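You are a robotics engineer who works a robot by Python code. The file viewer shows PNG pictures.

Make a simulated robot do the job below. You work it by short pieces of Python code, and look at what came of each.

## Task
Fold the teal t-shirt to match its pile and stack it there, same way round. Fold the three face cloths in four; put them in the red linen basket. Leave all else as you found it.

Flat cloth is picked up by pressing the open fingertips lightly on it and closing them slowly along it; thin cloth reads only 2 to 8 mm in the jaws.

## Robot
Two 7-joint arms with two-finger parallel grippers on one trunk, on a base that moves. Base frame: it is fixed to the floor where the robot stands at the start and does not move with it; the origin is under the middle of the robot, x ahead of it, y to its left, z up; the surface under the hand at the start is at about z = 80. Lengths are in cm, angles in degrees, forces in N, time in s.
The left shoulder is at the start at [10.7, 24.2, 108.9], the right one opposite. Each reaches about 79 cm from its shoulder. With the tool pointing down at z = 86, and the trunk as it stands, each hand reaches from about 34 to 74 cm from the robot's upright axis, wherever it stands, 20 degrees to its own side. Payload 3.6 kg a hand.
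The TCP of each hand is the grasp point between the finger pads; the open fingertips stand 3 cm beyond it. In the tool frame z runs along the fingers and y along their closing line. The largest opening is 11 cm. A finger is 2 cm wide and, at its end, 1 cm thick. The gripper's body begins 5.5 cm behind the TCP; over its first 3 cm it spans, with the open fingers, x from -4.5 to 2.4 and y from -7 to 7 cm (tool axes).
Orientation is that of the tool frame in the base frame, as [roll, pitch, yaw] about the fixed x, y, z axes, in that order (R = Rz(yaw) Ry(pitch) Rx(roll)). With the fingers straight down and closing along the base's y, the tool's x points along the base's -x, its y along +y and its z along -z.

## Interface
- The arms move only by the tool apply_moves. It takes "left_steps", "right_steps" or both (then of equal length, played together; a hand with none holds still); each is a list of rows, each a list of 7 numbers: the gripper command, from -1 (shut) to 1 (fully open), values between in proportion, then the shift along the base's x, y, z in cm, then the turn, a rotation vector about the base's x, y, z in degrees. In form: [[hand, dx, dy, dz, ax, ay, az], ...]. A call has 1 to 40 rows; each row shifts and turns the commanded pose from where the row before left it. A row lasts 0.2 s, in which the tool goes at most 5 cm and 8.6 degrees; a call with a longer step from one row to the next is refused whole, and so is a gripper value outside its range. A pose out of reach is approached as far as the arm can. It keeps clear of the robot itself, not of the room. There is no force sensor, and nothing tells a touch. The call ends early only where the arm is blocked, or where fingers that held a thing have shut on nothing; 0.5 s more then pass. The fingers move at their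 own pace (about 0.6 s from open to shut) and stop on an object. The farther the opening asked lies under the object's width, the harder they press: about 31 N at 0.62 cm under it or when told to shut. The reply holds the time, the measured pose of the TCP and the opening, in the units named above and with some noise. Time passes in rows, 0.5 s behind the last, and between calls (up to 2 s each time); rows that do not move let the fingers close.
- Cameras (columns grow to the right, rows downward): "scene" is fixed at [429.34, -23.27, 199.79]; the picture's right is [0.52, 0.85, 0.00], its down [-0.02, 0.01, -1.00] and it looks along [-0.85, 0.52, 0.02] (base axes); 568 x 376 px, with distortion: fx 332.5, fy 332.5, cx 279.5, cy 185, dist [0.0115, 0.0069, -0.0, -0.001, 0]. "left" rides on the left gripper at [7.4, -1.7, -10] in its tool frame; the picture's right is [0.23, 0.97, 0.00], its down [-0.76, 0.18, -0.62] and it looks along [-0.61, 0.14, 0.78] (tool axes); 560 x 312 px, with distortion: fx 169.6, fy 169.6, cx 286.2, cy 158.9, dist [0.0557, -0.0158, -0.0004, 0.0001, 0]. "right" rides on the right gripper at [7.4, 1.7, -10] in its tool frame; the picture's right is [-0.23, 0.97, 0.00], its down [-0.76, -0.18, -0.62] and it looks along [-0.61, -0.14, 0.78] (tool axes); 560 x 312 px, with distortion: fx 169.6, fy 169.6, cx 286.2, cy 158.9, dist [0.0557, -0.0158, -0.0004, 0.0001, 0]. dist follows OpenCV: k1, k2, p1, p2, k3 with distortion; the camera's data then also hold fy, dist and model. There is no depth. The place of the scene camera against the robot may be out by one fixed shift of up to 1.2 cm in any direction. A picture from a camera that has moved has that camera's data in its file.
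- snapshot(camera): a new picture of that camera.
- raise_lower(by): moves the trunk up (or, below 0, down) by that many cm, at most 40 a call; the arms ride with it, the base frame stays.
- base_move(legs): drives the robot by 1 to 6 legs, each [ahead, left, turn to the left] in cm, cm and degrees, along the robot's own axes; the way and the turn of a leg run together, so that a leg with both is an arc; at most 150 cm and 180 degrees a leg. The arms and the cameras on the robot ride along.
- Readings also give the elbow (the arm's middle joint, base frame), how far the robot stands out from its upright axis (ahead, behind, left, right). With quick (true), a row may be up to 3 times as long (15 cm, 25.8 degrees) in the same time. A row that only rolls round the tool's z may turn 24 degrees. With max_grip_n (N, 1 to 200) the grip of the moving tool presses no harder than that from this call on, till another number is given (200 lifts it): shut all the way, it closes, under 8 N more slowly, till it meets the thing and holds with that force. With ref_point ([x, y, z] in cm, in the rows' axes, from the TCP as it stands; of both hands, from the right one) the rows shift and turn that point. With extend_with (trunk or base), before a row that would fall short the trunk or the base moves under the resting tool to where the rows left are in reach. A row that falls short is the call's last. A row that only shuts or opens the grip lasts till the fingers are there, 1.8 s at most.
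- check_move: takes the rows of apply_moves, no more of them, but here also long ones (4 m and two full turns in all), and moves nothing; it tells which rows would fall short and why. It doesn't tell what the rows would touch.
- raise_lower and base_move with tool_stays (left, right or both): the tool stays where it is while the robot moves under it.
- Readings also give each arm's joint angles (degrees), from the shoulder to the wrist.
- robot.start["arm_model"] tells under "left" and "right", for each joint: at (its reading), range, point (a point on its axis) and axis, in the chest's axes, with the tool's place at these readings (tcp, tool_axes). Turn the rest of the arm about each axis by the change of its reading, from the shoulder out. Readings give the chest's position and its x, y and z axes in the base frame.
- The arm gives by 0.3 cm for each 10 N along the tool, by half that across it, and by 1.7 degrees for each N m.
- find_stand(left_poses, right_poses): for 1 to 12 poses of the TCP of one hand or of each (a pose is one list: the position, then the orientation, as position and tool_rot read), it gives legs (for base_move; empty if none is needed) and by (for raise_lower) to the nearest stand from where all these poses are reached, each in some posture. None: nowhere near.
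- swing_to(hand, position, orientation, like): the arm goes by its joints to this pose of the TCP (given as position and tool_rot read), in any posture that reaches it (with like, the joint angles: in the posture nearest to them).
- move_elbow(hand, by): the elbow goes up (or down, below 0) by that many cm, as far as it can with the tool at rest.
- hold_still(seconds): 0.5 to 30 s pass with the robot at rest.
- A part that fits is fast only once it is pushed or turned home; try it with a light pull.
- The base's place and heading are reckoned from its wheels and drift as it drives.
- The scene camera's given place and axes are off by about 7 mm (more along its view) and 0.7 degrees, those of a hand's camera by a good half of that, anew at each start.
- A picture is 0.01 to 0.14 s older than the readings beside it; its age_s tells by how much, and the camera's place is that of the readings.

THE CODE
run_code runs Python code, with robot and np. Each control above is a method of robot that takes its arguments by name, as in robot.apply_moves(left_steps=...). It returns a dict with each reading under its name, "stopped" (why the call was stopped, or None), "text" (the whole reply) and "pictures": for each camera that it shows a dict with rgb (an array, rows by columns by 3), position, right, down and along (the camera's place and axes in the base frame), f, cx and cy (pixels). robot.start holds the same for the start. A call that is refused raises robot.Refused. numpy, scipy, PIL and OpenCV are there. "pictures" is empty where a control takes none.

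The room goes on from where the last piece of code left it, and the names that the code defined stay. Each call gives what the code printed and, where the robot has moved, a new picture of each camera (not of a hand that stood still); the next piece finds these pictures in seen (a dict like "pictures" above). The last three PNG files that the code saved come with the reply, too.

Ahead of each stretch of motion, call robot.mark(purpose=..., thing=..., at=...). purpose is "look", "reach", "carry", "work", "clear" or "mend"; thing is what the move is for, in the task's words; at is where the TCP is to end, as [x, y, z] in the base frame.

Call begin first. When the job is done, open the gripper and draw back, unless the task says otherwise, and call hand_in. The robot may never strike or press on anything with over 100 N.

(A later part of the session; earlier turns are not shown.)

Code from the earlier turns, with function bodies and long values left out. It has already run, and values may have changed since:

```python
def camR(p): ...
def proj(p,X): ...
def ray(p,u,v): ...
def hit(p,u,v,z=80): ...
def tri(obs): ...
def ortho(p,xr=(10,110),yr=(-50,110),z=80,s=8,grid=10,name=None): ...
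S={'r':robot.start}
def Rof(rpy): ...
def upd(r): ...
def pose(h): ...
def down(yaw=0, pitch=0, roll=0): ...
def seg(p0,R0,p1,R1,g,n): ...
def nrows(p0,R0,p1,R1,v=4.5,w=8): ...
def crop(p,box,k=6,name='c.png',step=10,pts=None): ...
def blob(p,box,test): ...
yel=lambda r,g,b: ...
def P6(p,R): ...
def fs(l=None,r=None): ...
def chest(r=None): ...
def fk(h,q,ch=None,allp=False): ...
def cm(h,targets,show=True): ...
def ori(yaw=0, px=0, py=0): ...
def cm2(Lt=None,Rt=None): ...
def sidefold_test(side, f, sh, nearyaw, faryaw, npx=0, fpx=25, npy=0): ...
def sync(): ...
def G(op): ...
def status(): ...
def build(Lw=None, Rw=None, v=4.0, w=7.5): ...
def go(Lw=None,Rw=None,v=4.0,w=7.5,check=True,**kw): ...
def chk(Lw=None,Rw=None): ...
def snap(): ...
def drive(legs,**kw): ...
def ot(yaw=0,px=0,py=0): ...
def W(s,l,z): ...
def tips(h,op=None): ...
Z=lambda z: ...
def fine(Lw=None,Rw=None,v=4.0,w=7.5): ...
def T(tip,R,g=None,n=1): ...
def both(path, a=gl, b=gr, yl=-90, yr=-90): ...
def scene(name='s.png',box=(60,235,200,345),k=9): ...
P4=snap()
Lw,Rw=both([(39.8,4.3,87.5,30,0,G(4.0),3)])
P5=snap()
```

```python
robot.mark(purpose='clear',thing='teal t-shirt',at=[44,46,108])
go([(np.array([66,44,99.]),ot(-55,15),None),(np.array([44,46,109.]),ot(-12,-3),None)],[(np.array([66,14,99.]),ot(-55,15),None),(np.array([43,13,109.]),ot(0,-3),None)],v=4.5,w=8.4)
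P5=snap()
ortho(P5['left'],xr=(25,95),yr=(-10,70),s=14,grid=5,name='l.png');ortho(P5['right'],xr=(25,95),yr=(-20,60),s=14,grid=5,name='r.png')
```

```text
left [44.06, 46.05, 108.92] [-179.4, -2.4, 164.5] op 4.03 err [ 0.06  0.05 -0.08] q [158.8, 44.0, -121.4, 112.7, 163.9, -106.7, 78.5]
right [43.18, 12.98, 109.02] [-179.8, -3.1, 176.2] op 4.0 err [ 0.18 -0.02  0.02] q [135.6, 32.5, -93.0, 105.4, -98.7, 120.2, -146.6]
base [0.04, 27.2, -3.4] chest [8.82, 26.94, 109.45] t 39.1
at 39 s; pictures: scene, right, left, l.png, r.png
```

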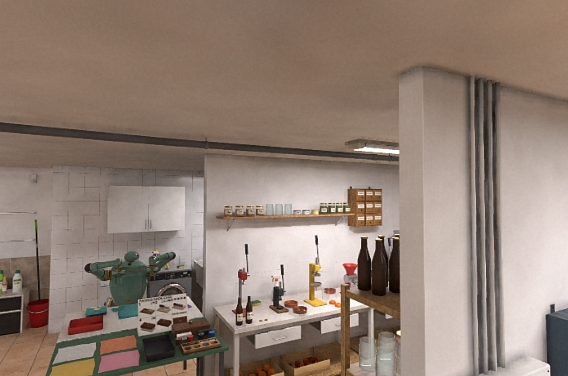

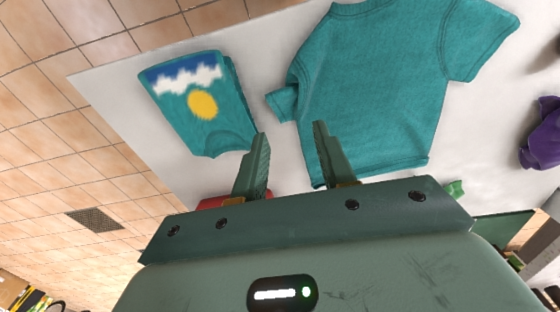

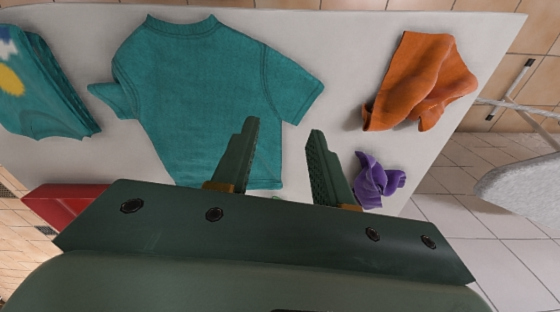

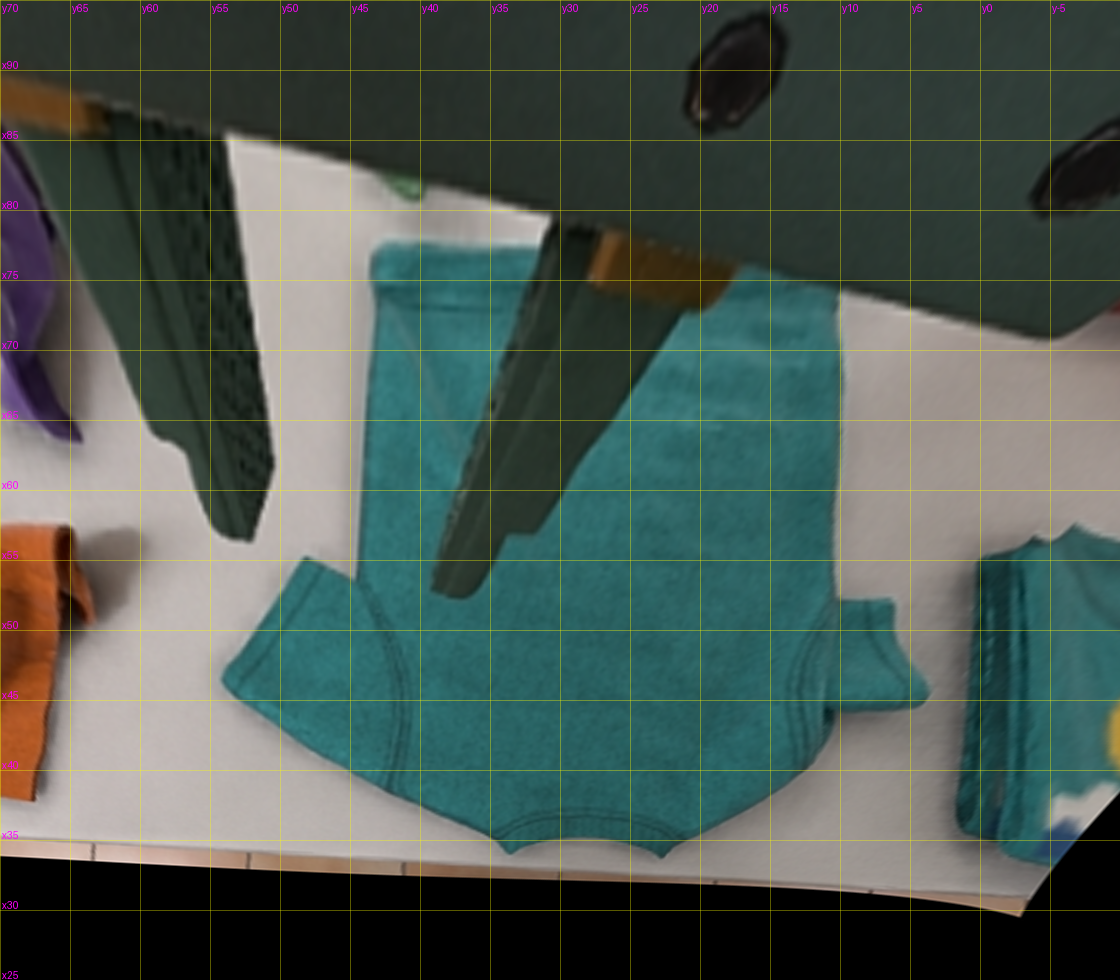

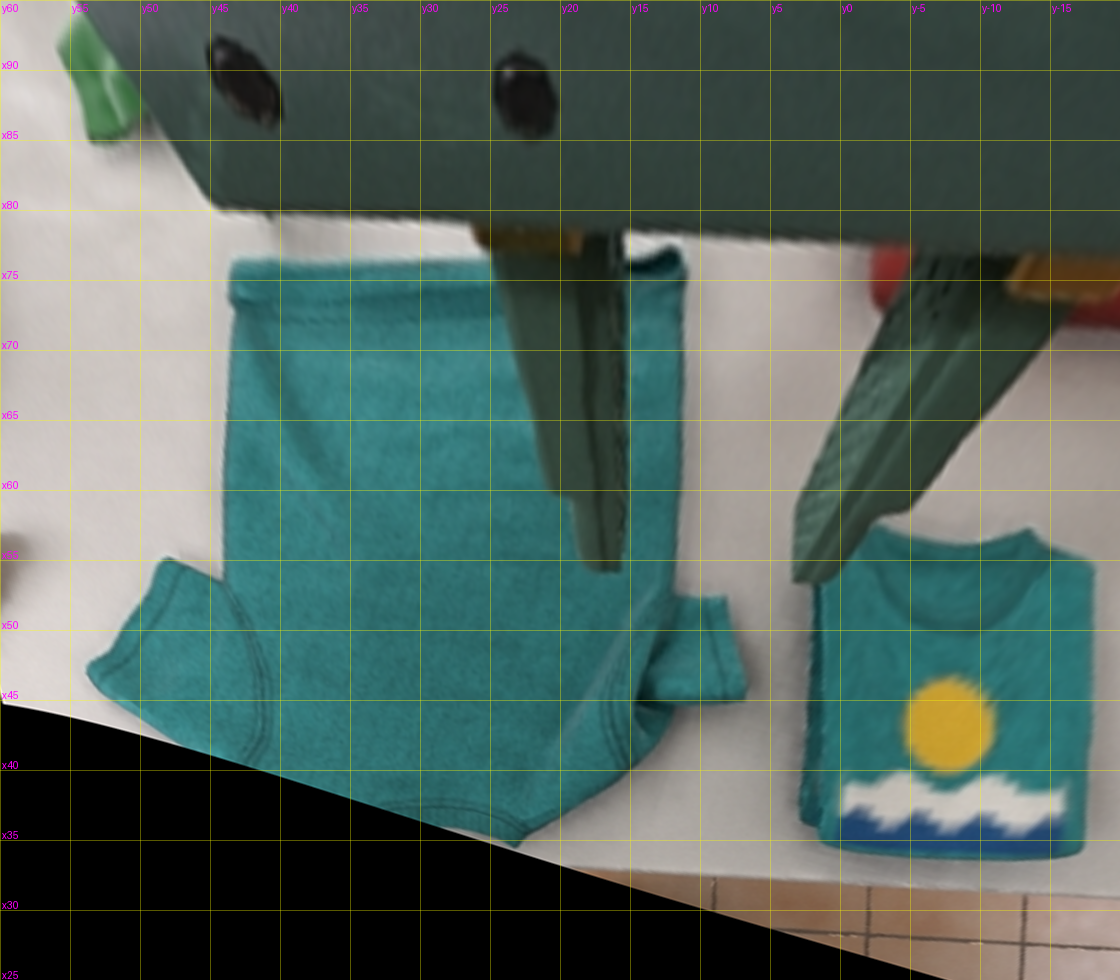

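```python
crop(P5['right'],(255,35,345,135),k=10,name='r.png');crop(P5['left'],(75,25,175,135),k=9,name='l.png');crop(P5['right'],(295,135,445,200),k=9,name='a.png')
```

```text
at 39 s; pictures: r.png, l.png, a.png
```

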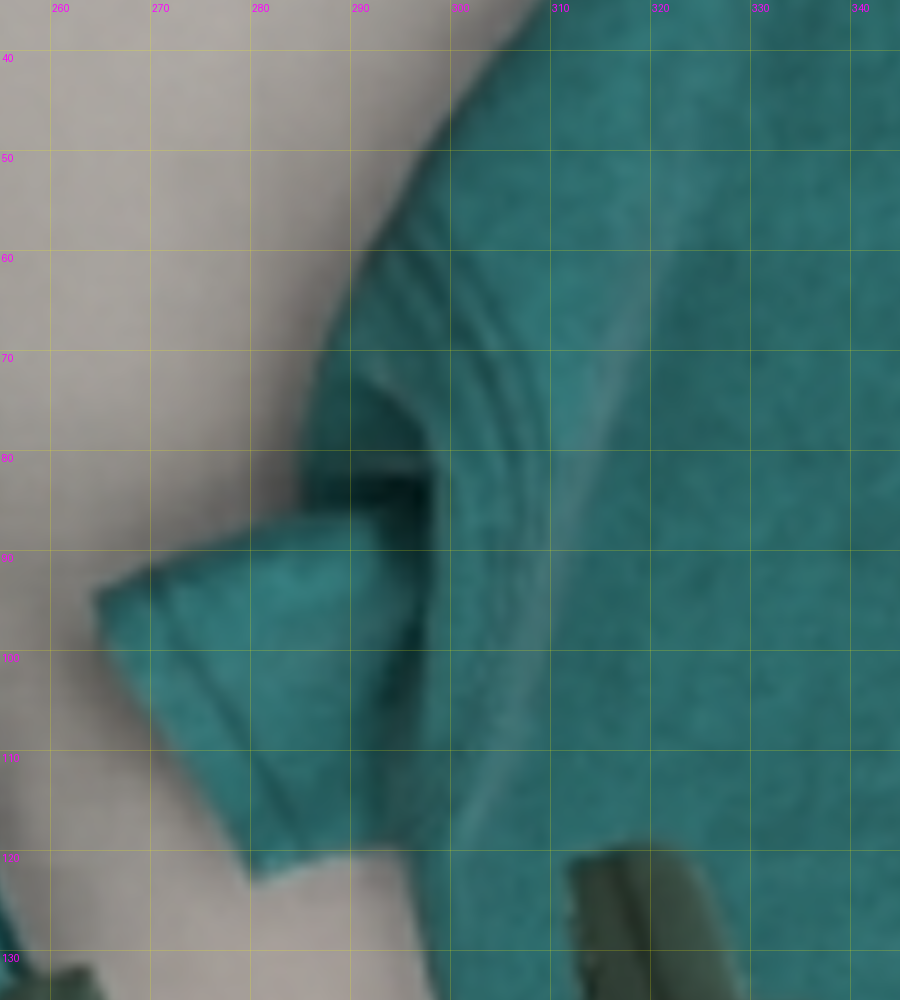

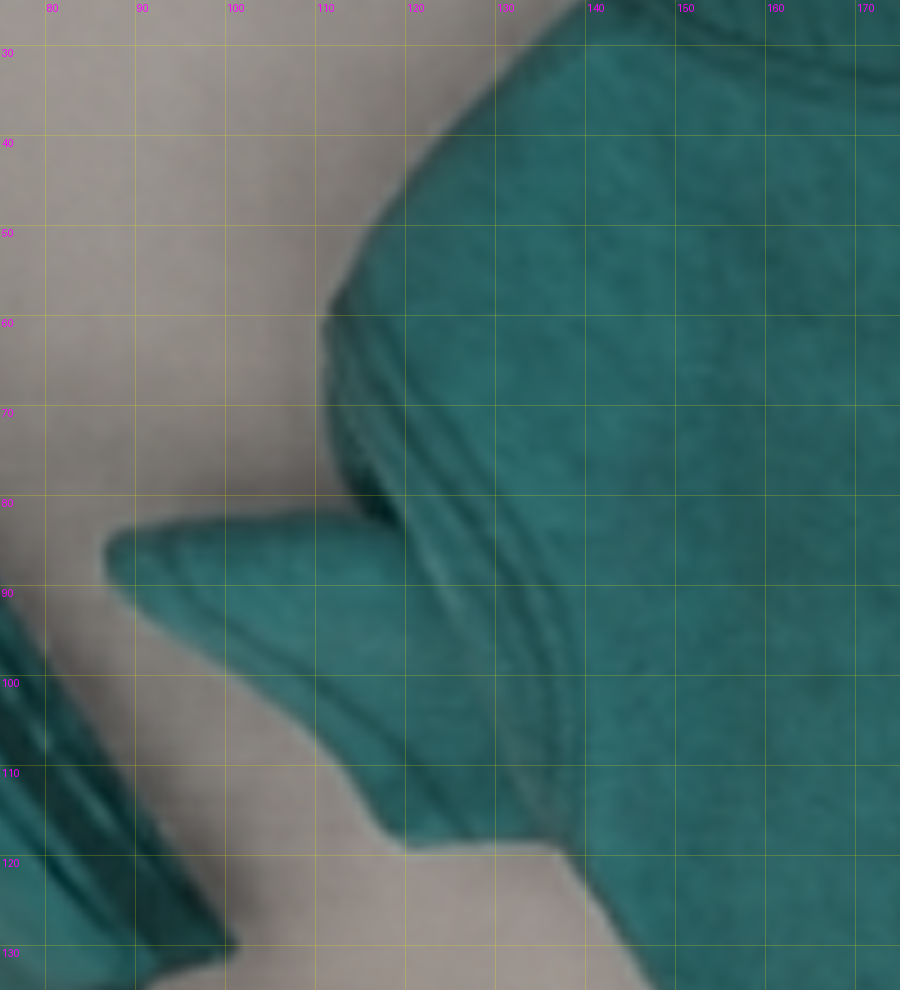

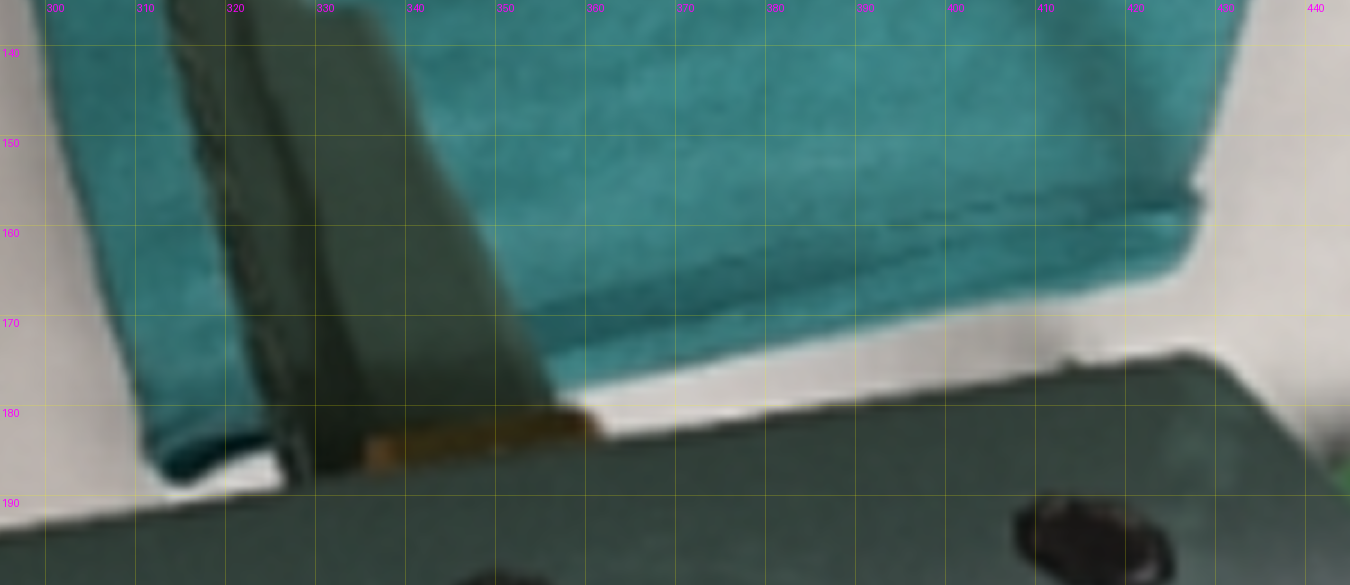

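```python
Lc,Rc=P5['left'],P5['right']
print('sleeve foldcorner',tri([(Rc,264.3,94.5),(Lc,86.5,87)]))
print('sleeve low',tri([(Rc,280.5,123),(Lc,119.5,119)]))
print('armpit',tri([(Rc,295,120),(Lc,137,118.7)]))
print('arch',tri([(Rc,298,81),(Lc,113,67)]))
crop(Lc,(130,0,340,200),k=5,name='l.png');crop(Rc,(320,0,530,180),k=5,name='r.png')
```

```text
sleeve foldcorner (array([44.28,  7.55, 83.39]), [0.04, 0.04])
sleeve low (array([51.4 ,  8.63, 82.32]), [0.08, 0.08])
armpit (array([51.71, 12.03, 81.92]), [0.18, 0.18])
arch (array([42.33, 14.9 , 83.98]), [1.31, 1.31])
at 39 s; pictures: l.png, r.png
```

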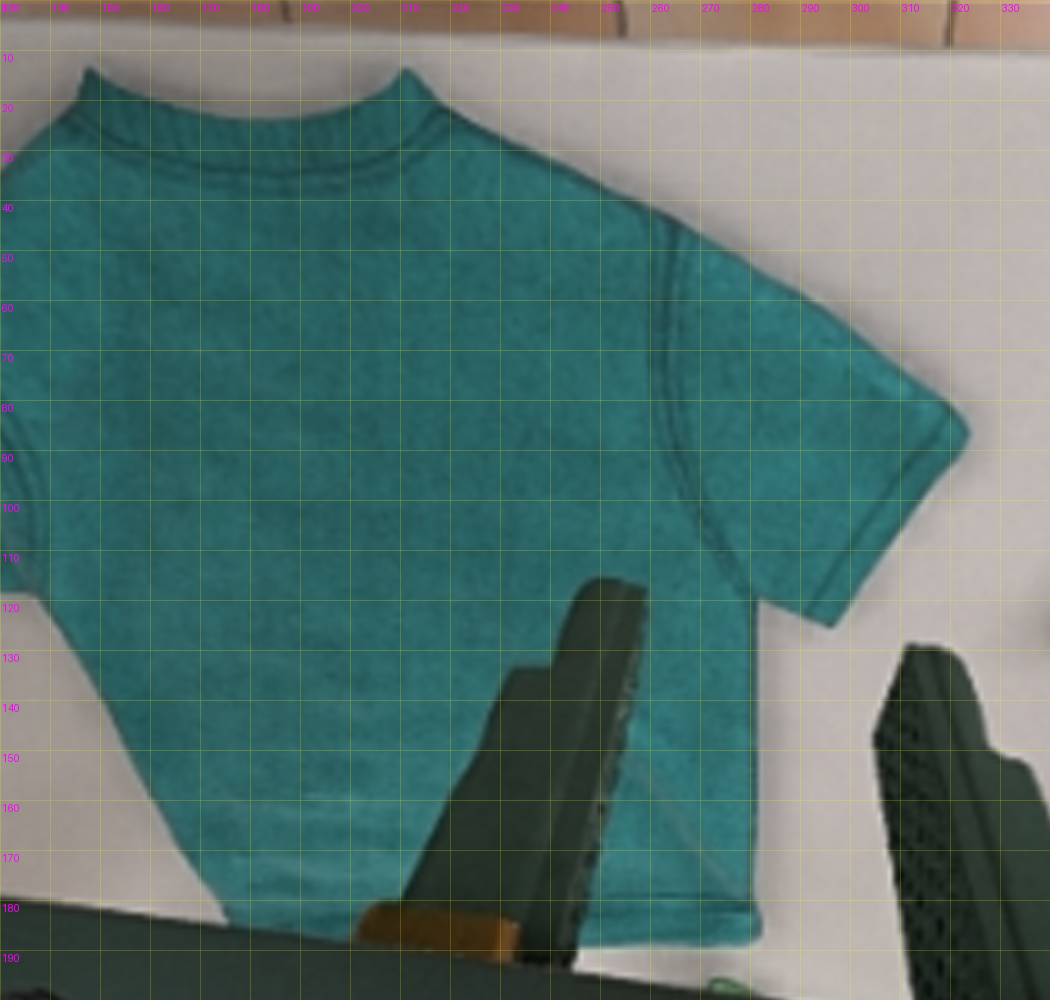

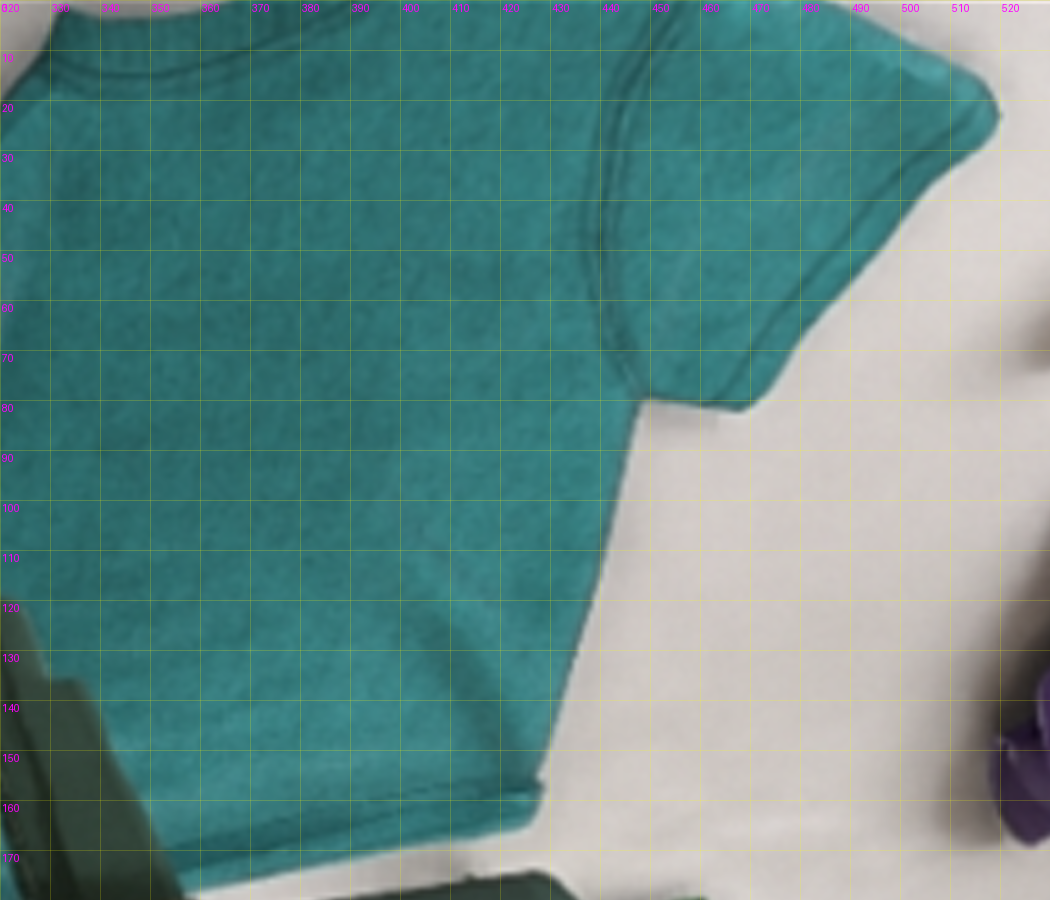

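```python
print('armL',tri([(Lc,281,119.3),(Rc,448,79.3)]))
print('slLow',tri([(Lc,296,125.3),(Rc,469,82)]))
print('tip',tri([(Lc,324,86.5),(Rc,520,23)]))
print('neckR',tri([(Lc,148,13.7),(Rc,332,1.7)]))
print('hemflap L corner',tri([(Lc,282,183),(Rc,428.5,158)]))
print('hemflap L corner',tri([(P4['left'],177,101),(Lc,282,183),(Rc,428.5,158)]))
print('hemfold L',tri([(P4['left'],223,97),(Lc,281,188),(Rc,426,165)]))
```

```text
armL (array([53.68, 44.47, 79.43]), [0.04, 0.04])
slLow (array([55.23, 48.15, 79.98]), [0.01, 0.01])
tip (array([46.8 , 54.36, 79.45]), [0.22, 0.22])
neckR (array([34.12, 23.08, 80.43]), [0.35, 0.35])
hemflap L corner (array([74.01, 43.6 , 80.42]), [0.39, 0.39])
hemflap L corner (array([72.95, 43.75, 80.91]), [1.11, 0.81, 0.65])
hemfold L (array([75.98, 43.55, 80.23]), [0.98, 0.78, 0.27])
at 39 s; pictures: none, as the robot has not moved
```

```python
def base_to(x,y,hd=None,**kw):
    bx,by,bh=S['r']['robot x, y, heading']; a=np.radians(bh); d=np.array([x-bx,y-by])
    leg=[float(d@[np.cos(a),np.sin(a)]),float(d@[-np.sin(a),np.cos(a)]),0.0 if hd is None else float(hd-bh)]
    return drive([leg],**kw)
robot.mark(purpose='mend',thing='teal t-shirt: turned hem',at=[72,37,89])
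r=base_to(10.5,35.0); print(r['text'])
TH=-1.7
Lw=[T([71.5,37,86],ot(-90,2),G(1.3))];Rw=[T([71.5,17,86],ot(-90,2),G(1.3))]
go(Lw,Rw,v=4.5,w=8.4)
P6=snap()
ortho(P6['left'],xr=(55,90),yr=(15,55),s=25,grid=5,name='l.png');ortho(P6['right'],xr=(55,90),yr=(-5,35),s=25,grid=5,name='r.png')
```

```text
left [54.51, 53.83, 109.03] [-179.5, -2.4, 164.8] op 4.03 err [0. 0. 0.] q [158.9, 43.9, -121.2, 112.5, 164.2, -107.1, 78.9]
right [53.65, 20.79, 109.04] [-179.9, -3.0, 176.4] op 4.0 err [0. 0. 0.] q [135.8, 32.5, -92.9, 105.4, -98.6, 120.3, -146.5]
base [10.65, 35.18, -3.3] chest [19.33, 34.66, 109.35] t 41.2
time_s: 41.2
left_position: [54.51, 53.83, 109.03]
left_tool_rot: [-179.5, -2.4, 164.8]
left_opening: 4.03
left_joint angles: [158.9, 43.9, -121.2, 112.5, 164.2, -107.1, 78.9]
left_elbow: [38.9, 77.72, 127.79]
right_position: [53.65, 20.79, 109.04]
right_tool_rot: [-179.9, -3.0, 176.4]
right_opening: 4.0
right_joint angles: [135.8, 32.5, -92.9, 105.4, -98.6, 120.3, -146.5]
right_elbow: [42.78, -5.21, 123.41]
trunk travel left (down, up): [-20.7, 55.6]
robot x, y, heading: [10.65, 35.18, -3.3]
stands out: [50.0, 32.0, 51.0, 44.0]
chest position: [19.33, 34.66, 109.35]
chest axes: [[0.9683, -0.0554, -0.2436], [0.0572, 0.9984, 0.0004], [0.2432, -0.0143, 0.9699]]
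left [71.46, 37.06, 88.95] [177.9, 0.0, 88.3] op 1.22 err [ 0.06  0.06 -0.05] q [106.6, 11.9, -96.2, 69.0, 124.2, -101.8, 0.2]
right [71.4, 17.08, 88.98] [177.9, -0.2, 88.4] op 1.19 err [ 0.    0.08 -0.02] q [107.6, 24.8, -97.7, 74.8, -117.7, 100.3, -72.9]
base [10.65, 35.18, -3.3] chest [19.34, 34.72, 109.39] t 44.2
at 44 s; pictures: scene, right, left, l.png, r.png
```

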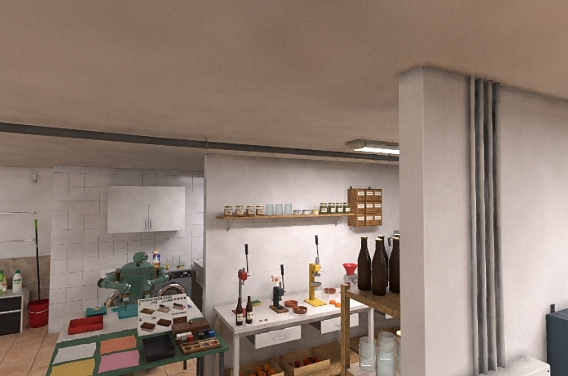

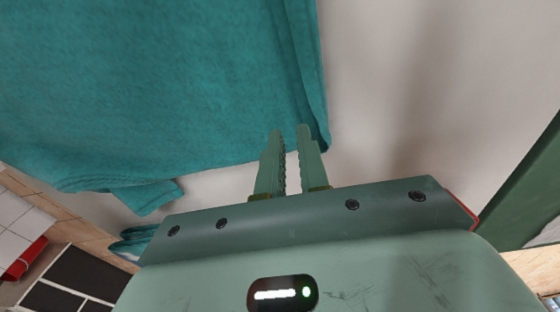

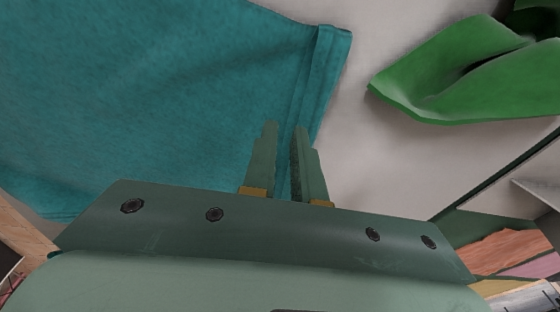

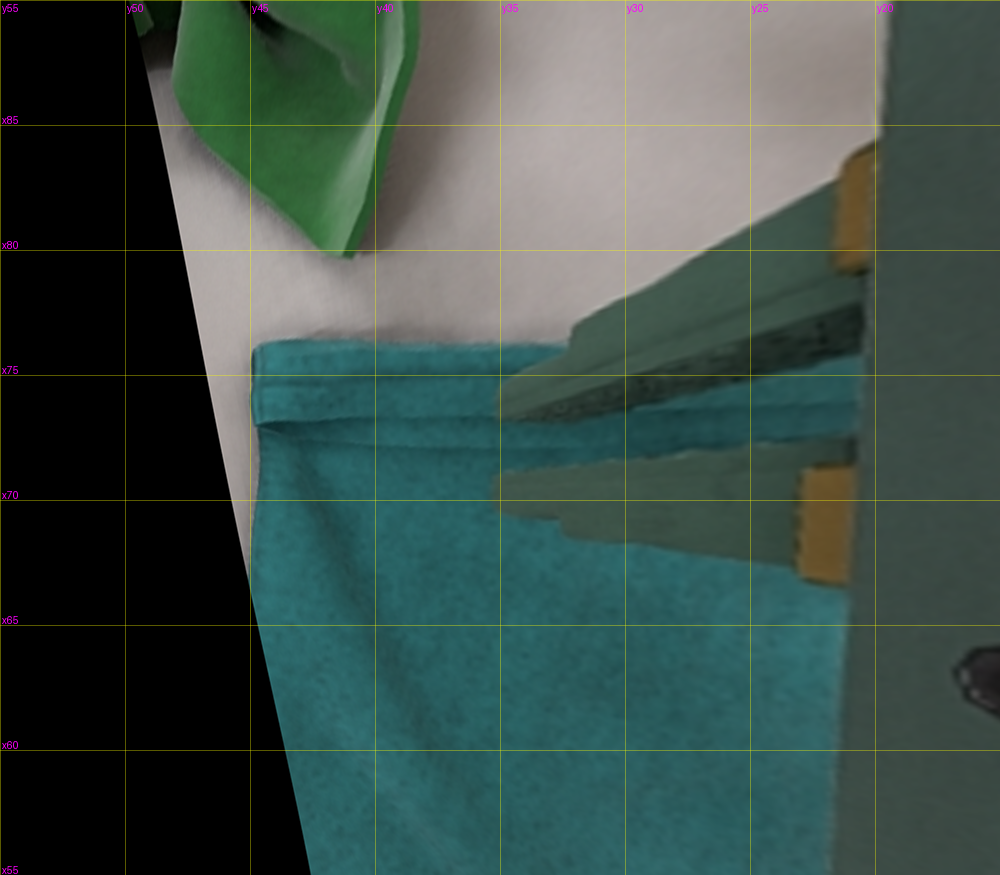

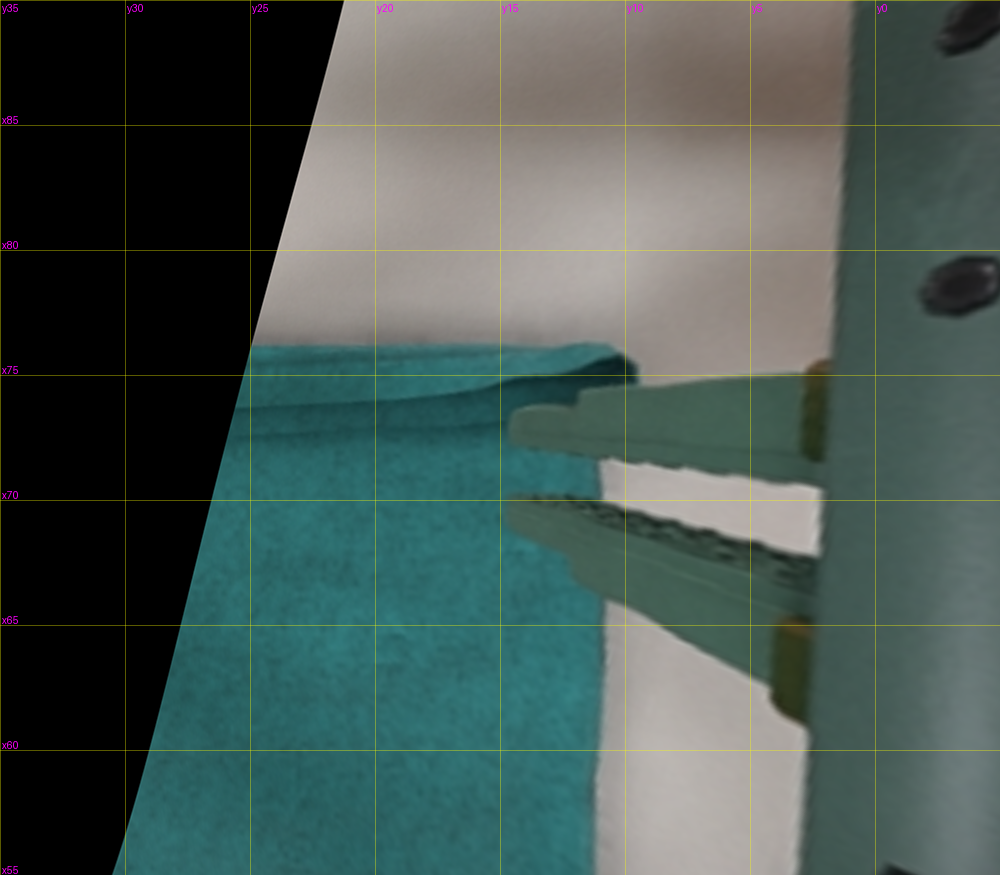

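```python
robot.mark(purpose='mend',thing='teal t-shirt: turned hem',at=[71.1,38.3,83])
go([T([71.1,38.3,81.2],ot(-90,2),None,2),T([71.1,38.3,80.05],ot(-90,2),None,2)],[T([71.3,17,81.2],ot(-90,2),None,2),T([71.3,17,79.8],ot(-90,2),None,2)])
```

```text
left [71.09, 38.4, 83.26] [177.8, 0.0, 88.3] op 1.22 err [0.09 0.1  0.21] q [100.3, 13.9, -97.0, 70.5, 116.4, -96.2, -2.0]
right [71.22, 17.13, 82.95] [177.8, -0.2, 88.5] op 1.19 err [0.02 0.13 0.15] q [101.0, 24.2, -98.4, 73.5, -119.6, 93.8, -70.1]
base [10.65, 35.18, -3.3] chest [19.23, 34.74, 109.46] t 45.4
at 45 s; pictures: scene, right, left
```

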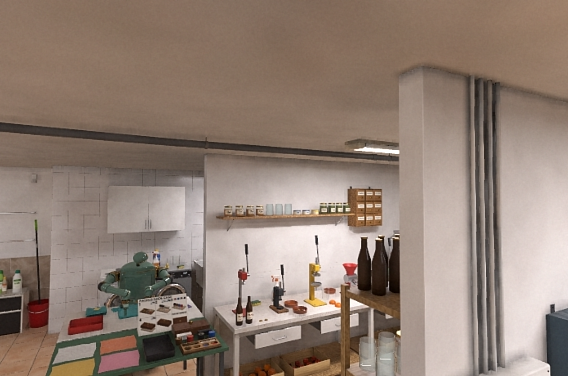

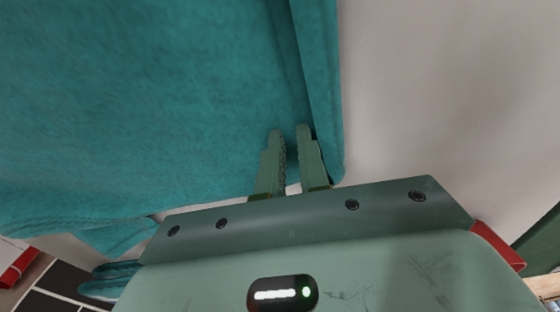

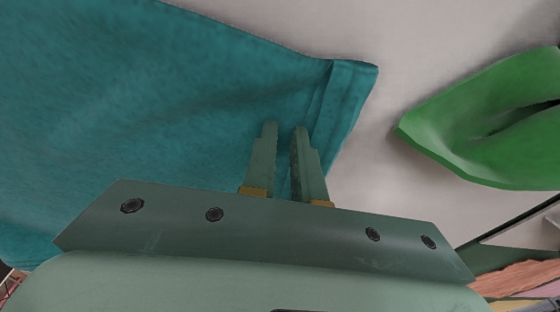

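```python
go([T([71.1+3.5,38.3-0.1,80.17],ot(-90,2),G(8.3),9)],[T([71.3+3.5,17-0.1,79.9],ot(-90,2),G(8.3),9)])
P6=snap()
crop(P6['left'],(200,20,420,200),k=5,name='l.png');crop(P6['right'],(200,0,420,200),k=5,name='r.png')
```

```text
left [74.55, 38.28, 83.31] [178.5, -0.2, 88.3] op 8.39 err [0.05 0.08 0.14] q [99.1, 8.3, -94.8, 55.7, 117.9, -98.4, -10.5]
right [74.61, 16.96, 83.08] [178.2, 0.2, 88.4] op 8.32 err [-0.09  0.06  0.18] q [101.0, 18.1, -98.8, 59.5, -117.2, 94.5, -78.4]
base [10.65, 35.18, -3.3] chest [19.27, 34.74, 109.42] t 47.7
at 48 s; pictures: scene, right, left, l.png, r.png
```

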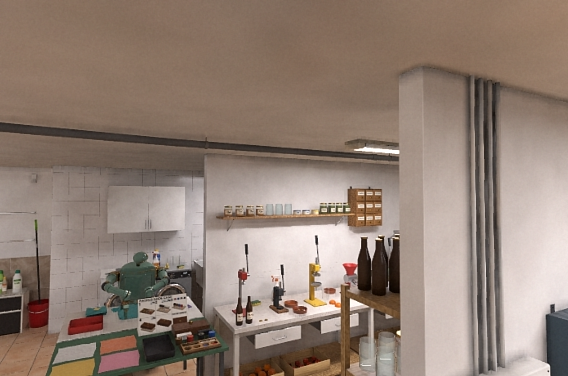

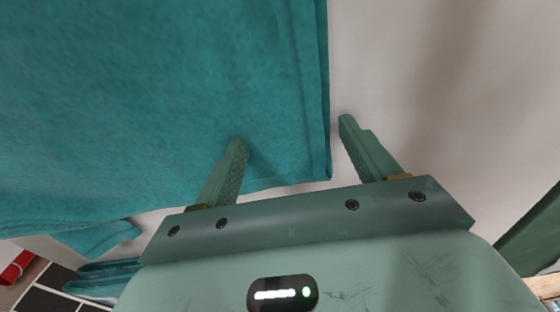

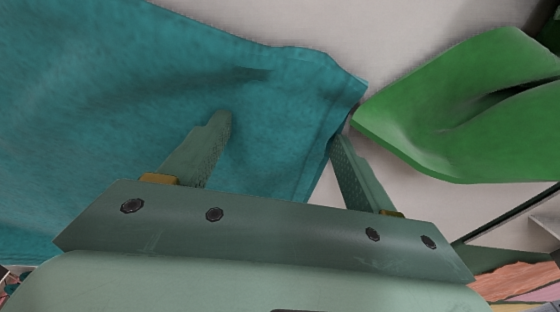

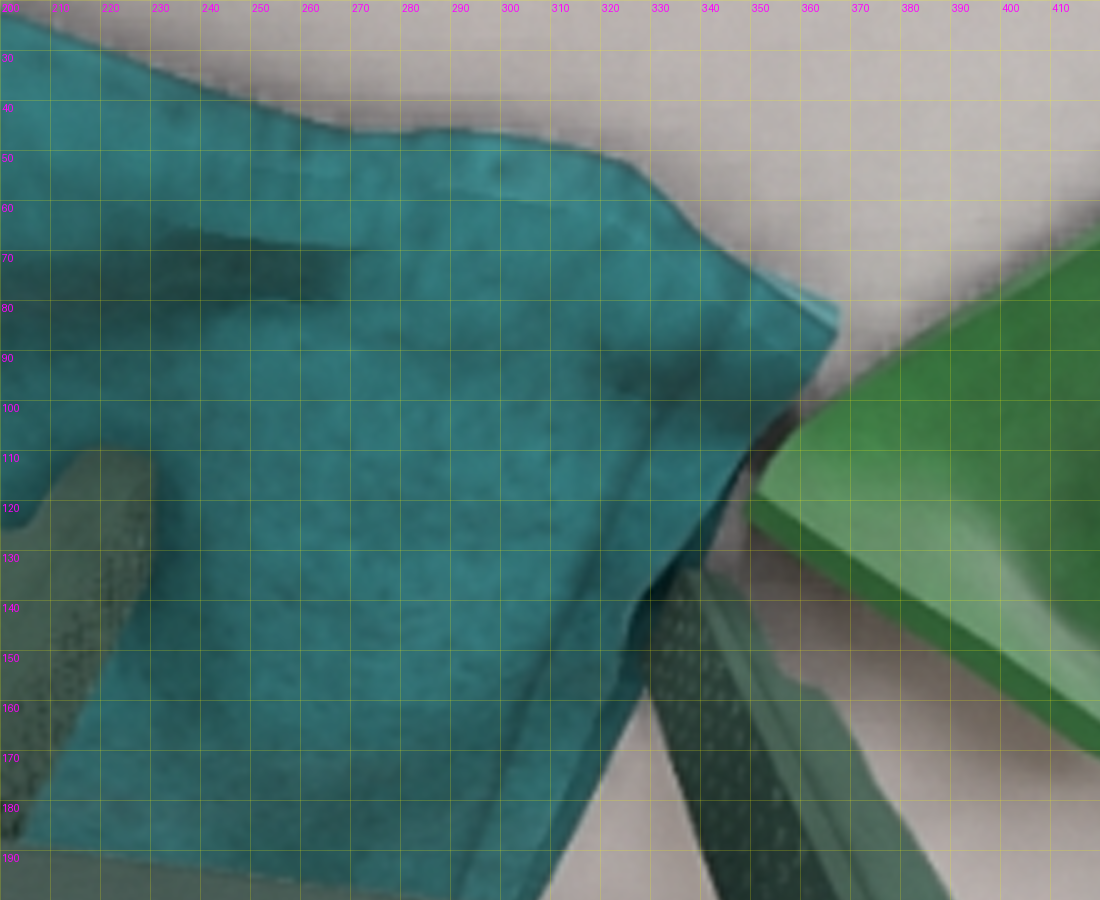

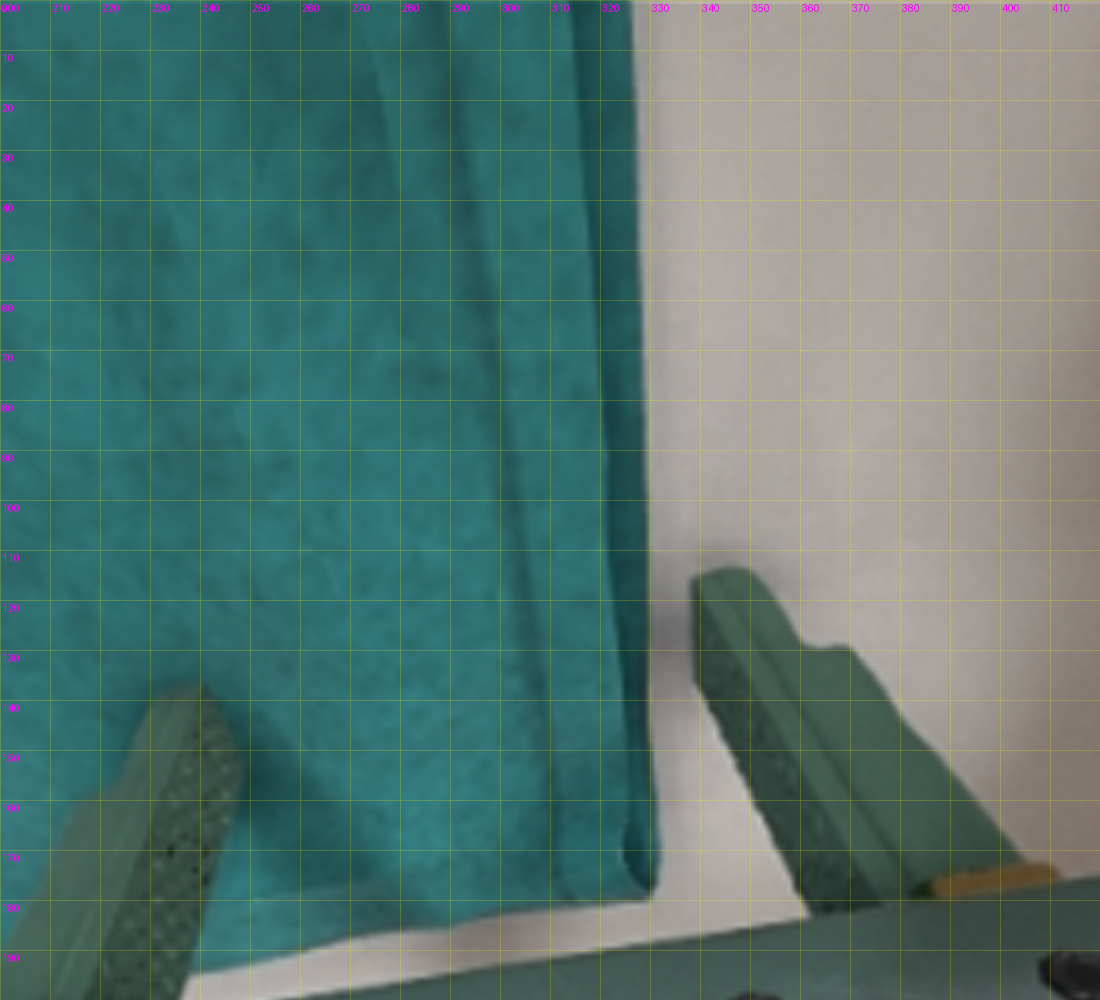

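```python
Lw=[T([74.6,38.3,84],ot(-88,5),G(7)),T([75.5,42.5,89],ot(-45,14),G(5)),T([75.5,42.5,89],ot(0,20),G(3))]
Rw=[T([74,17,84],ot(-92,2),G(7)),T([56,27,93],ot(-135,0),G(5)),T([45,49,90],ot(-180,0),G(3))]
print(fine(Lw,Rw,4.5,8.4))
robot.mark(purpose='reach',thing='teal t-shirt: left side',at=[45,49,93])
go(Lw,Rw,v=4.5,w=8.4)
P7=snap()
ortho(P7['left'],xr=(55,90),yr=(5,60),s=20,grid=5,name='l.png');ortho(P7['right'],xr=(28,63),yr=(5,65),s=20,grid=5,name='r.png')
```

```text
every row is in reach
left [74.62, 42.55, 91.66] [180.0, 19.9, 178.4] op 2.95 err [ 0.15  0.02 -0.16] q [117.0, 22.7, -107.9, 85.0, 108.3, -82.3, 89.5]
right [45.01, 49.19, 92.97] [179.9, -0.2, -1.8] op 3.02 err [ 0.01  0.19 -0.03] q [100.6, -17.6, -81.9, 91.1, -136.3, 123.4, 63.8]
base [10.65, 35.18, -3.3] chest [19.37, 34.72, 109.36] t 50.8
at 51 s; pictures: scene, right, left, l.png, r.png
```

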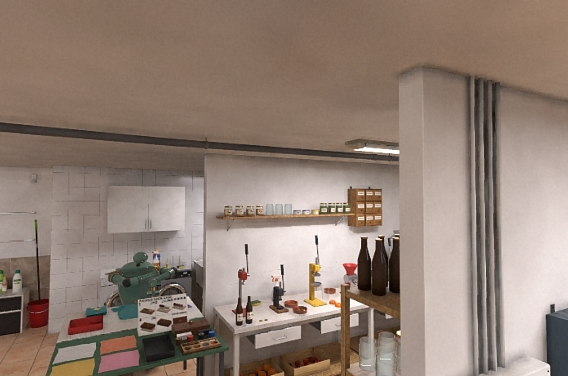

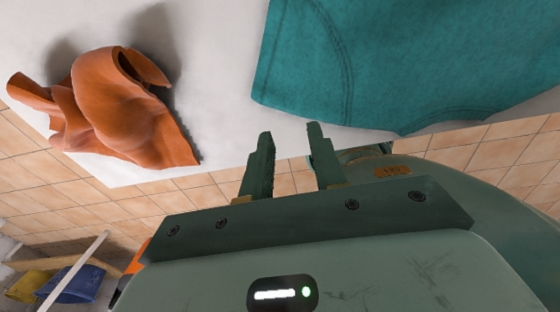

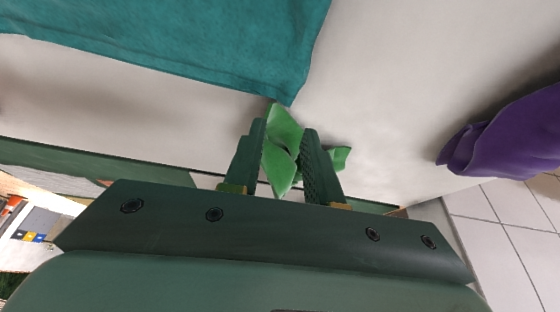

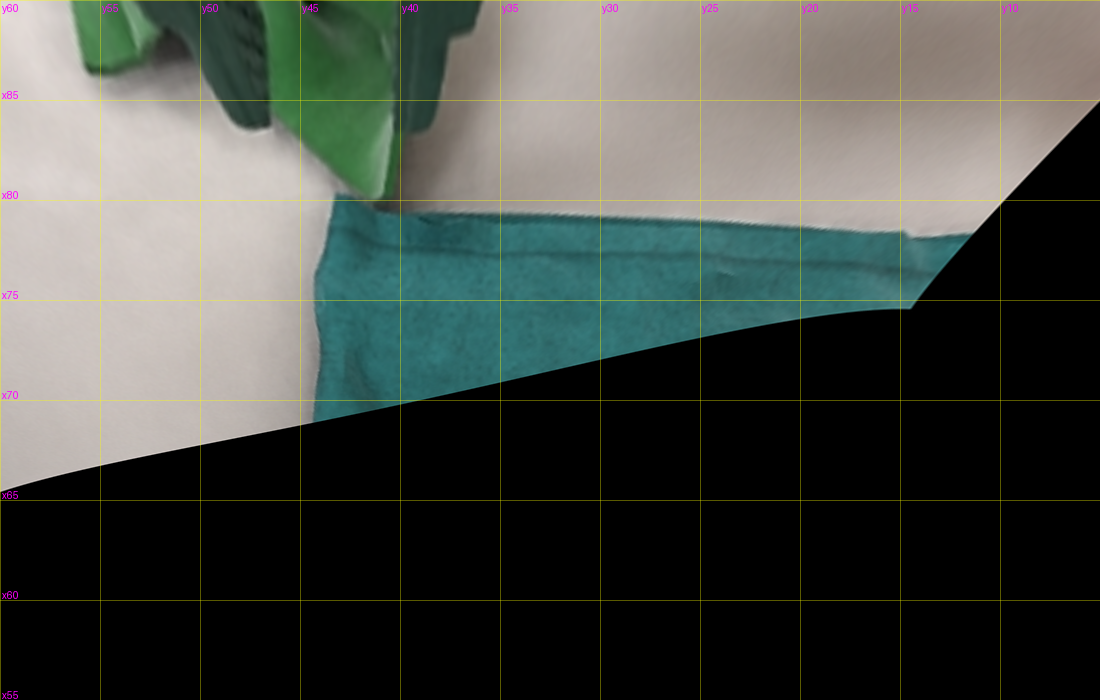

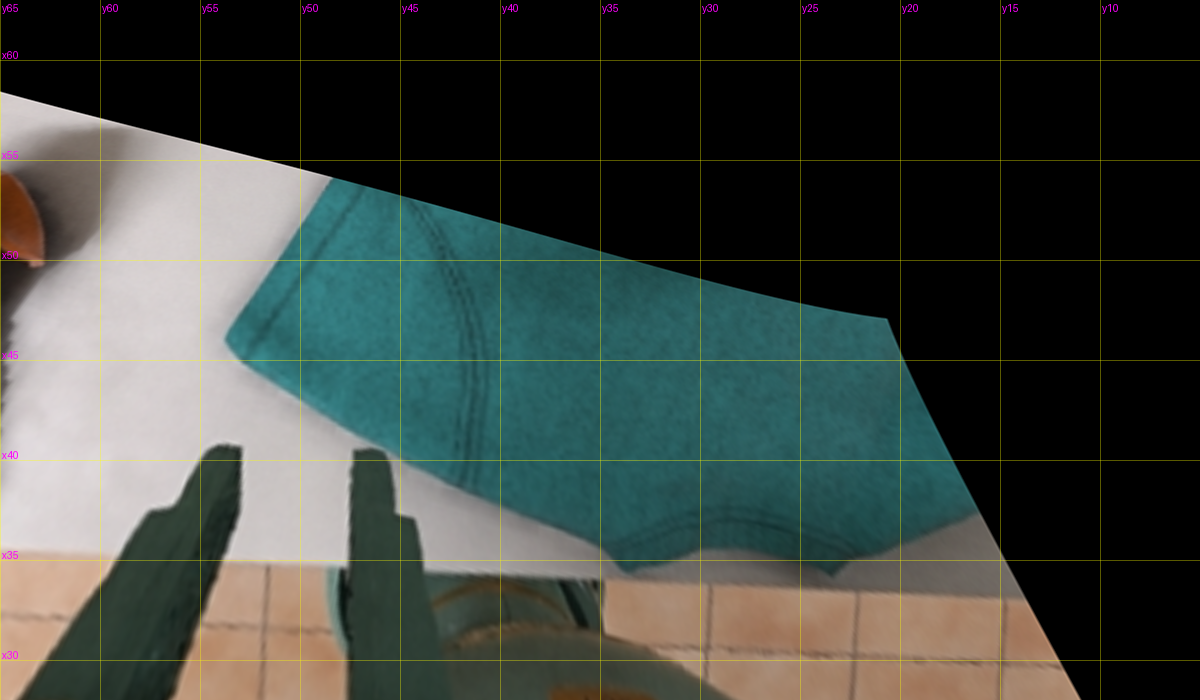

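```python
def arc(p0,ym,zend,hmax,n=8,z0=80.2):
    # fingertip path over the mirror line y=ym
    r=p0[1]-ym; out=[]
    for k in range(1,n+1):
        a=np.pi*k/n
        out.append(np.array([p0[0]-0.03*r*(1-np.cos(a)),ym+r*np.cos(a),z0+(zend-z0)*k/n+hmax*np.sin(a)]))
    return out
for tilt in (0,5,10,15):
    Ld=[T([76,42.1,81.5],ot(0,tilt),None,2),T([76,42.1,80.05+np.sin(np.radians(tilt))*.8],ot(0,tilt),None,2)]
    Rd=[T([45.8,51.1,81.5],ot(-180),None,2),T([45.8,51.1,79.75],ot(-180),None,2)]
    La=[T(p,ot(0,tilt+(20-tilt)*(k+1)/8)) for k,p in enumerate(arc([76,40.75,0],36.67,81.6,3.0))]
    Ra=[T(p,ot(-180)) for p in arc([45.8,49.75,0],37.27,81.4,9)]
    t=fine(Ld+La,Rd+Ra); print(tilt,t[:200])
    if 'every' in t: break
else: raise RuntimeError
robot.mark(purpose='reach',thing='teal t-shirt: left side',at=[45.8,51.1,82.8])
go(Ld,Rd)
P8=snap()
crop(P8['left'],(200,60,380,190),k=6,name='l.png');crop(P8['right'],(200,60,380,190),k=6,name='r.png')
```

```text
0 every row is in reach
left [76.05, 42.11, 83.21] [-180.0, -0.2, 178.4] op 2.95 err [0.05 0.01 0.16] q [103.7, 10.4, -105.2, 52.5, 127.1, -93.1, 70.6]
right [45.83, 51.27, 82.91] [179.9, -0.2, -1.6] op 3.02 err [0.03 0.17 0.16] q [90.1, -20.3, -91.8, 82.9, -140.0, 111.7, 65.2]
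base [10.65, 35.18, -3.3] chest [19.3, 34.72, 109.33] t 52.3
at 52 s; pictures: scene, right, left, l.png, r.png
```

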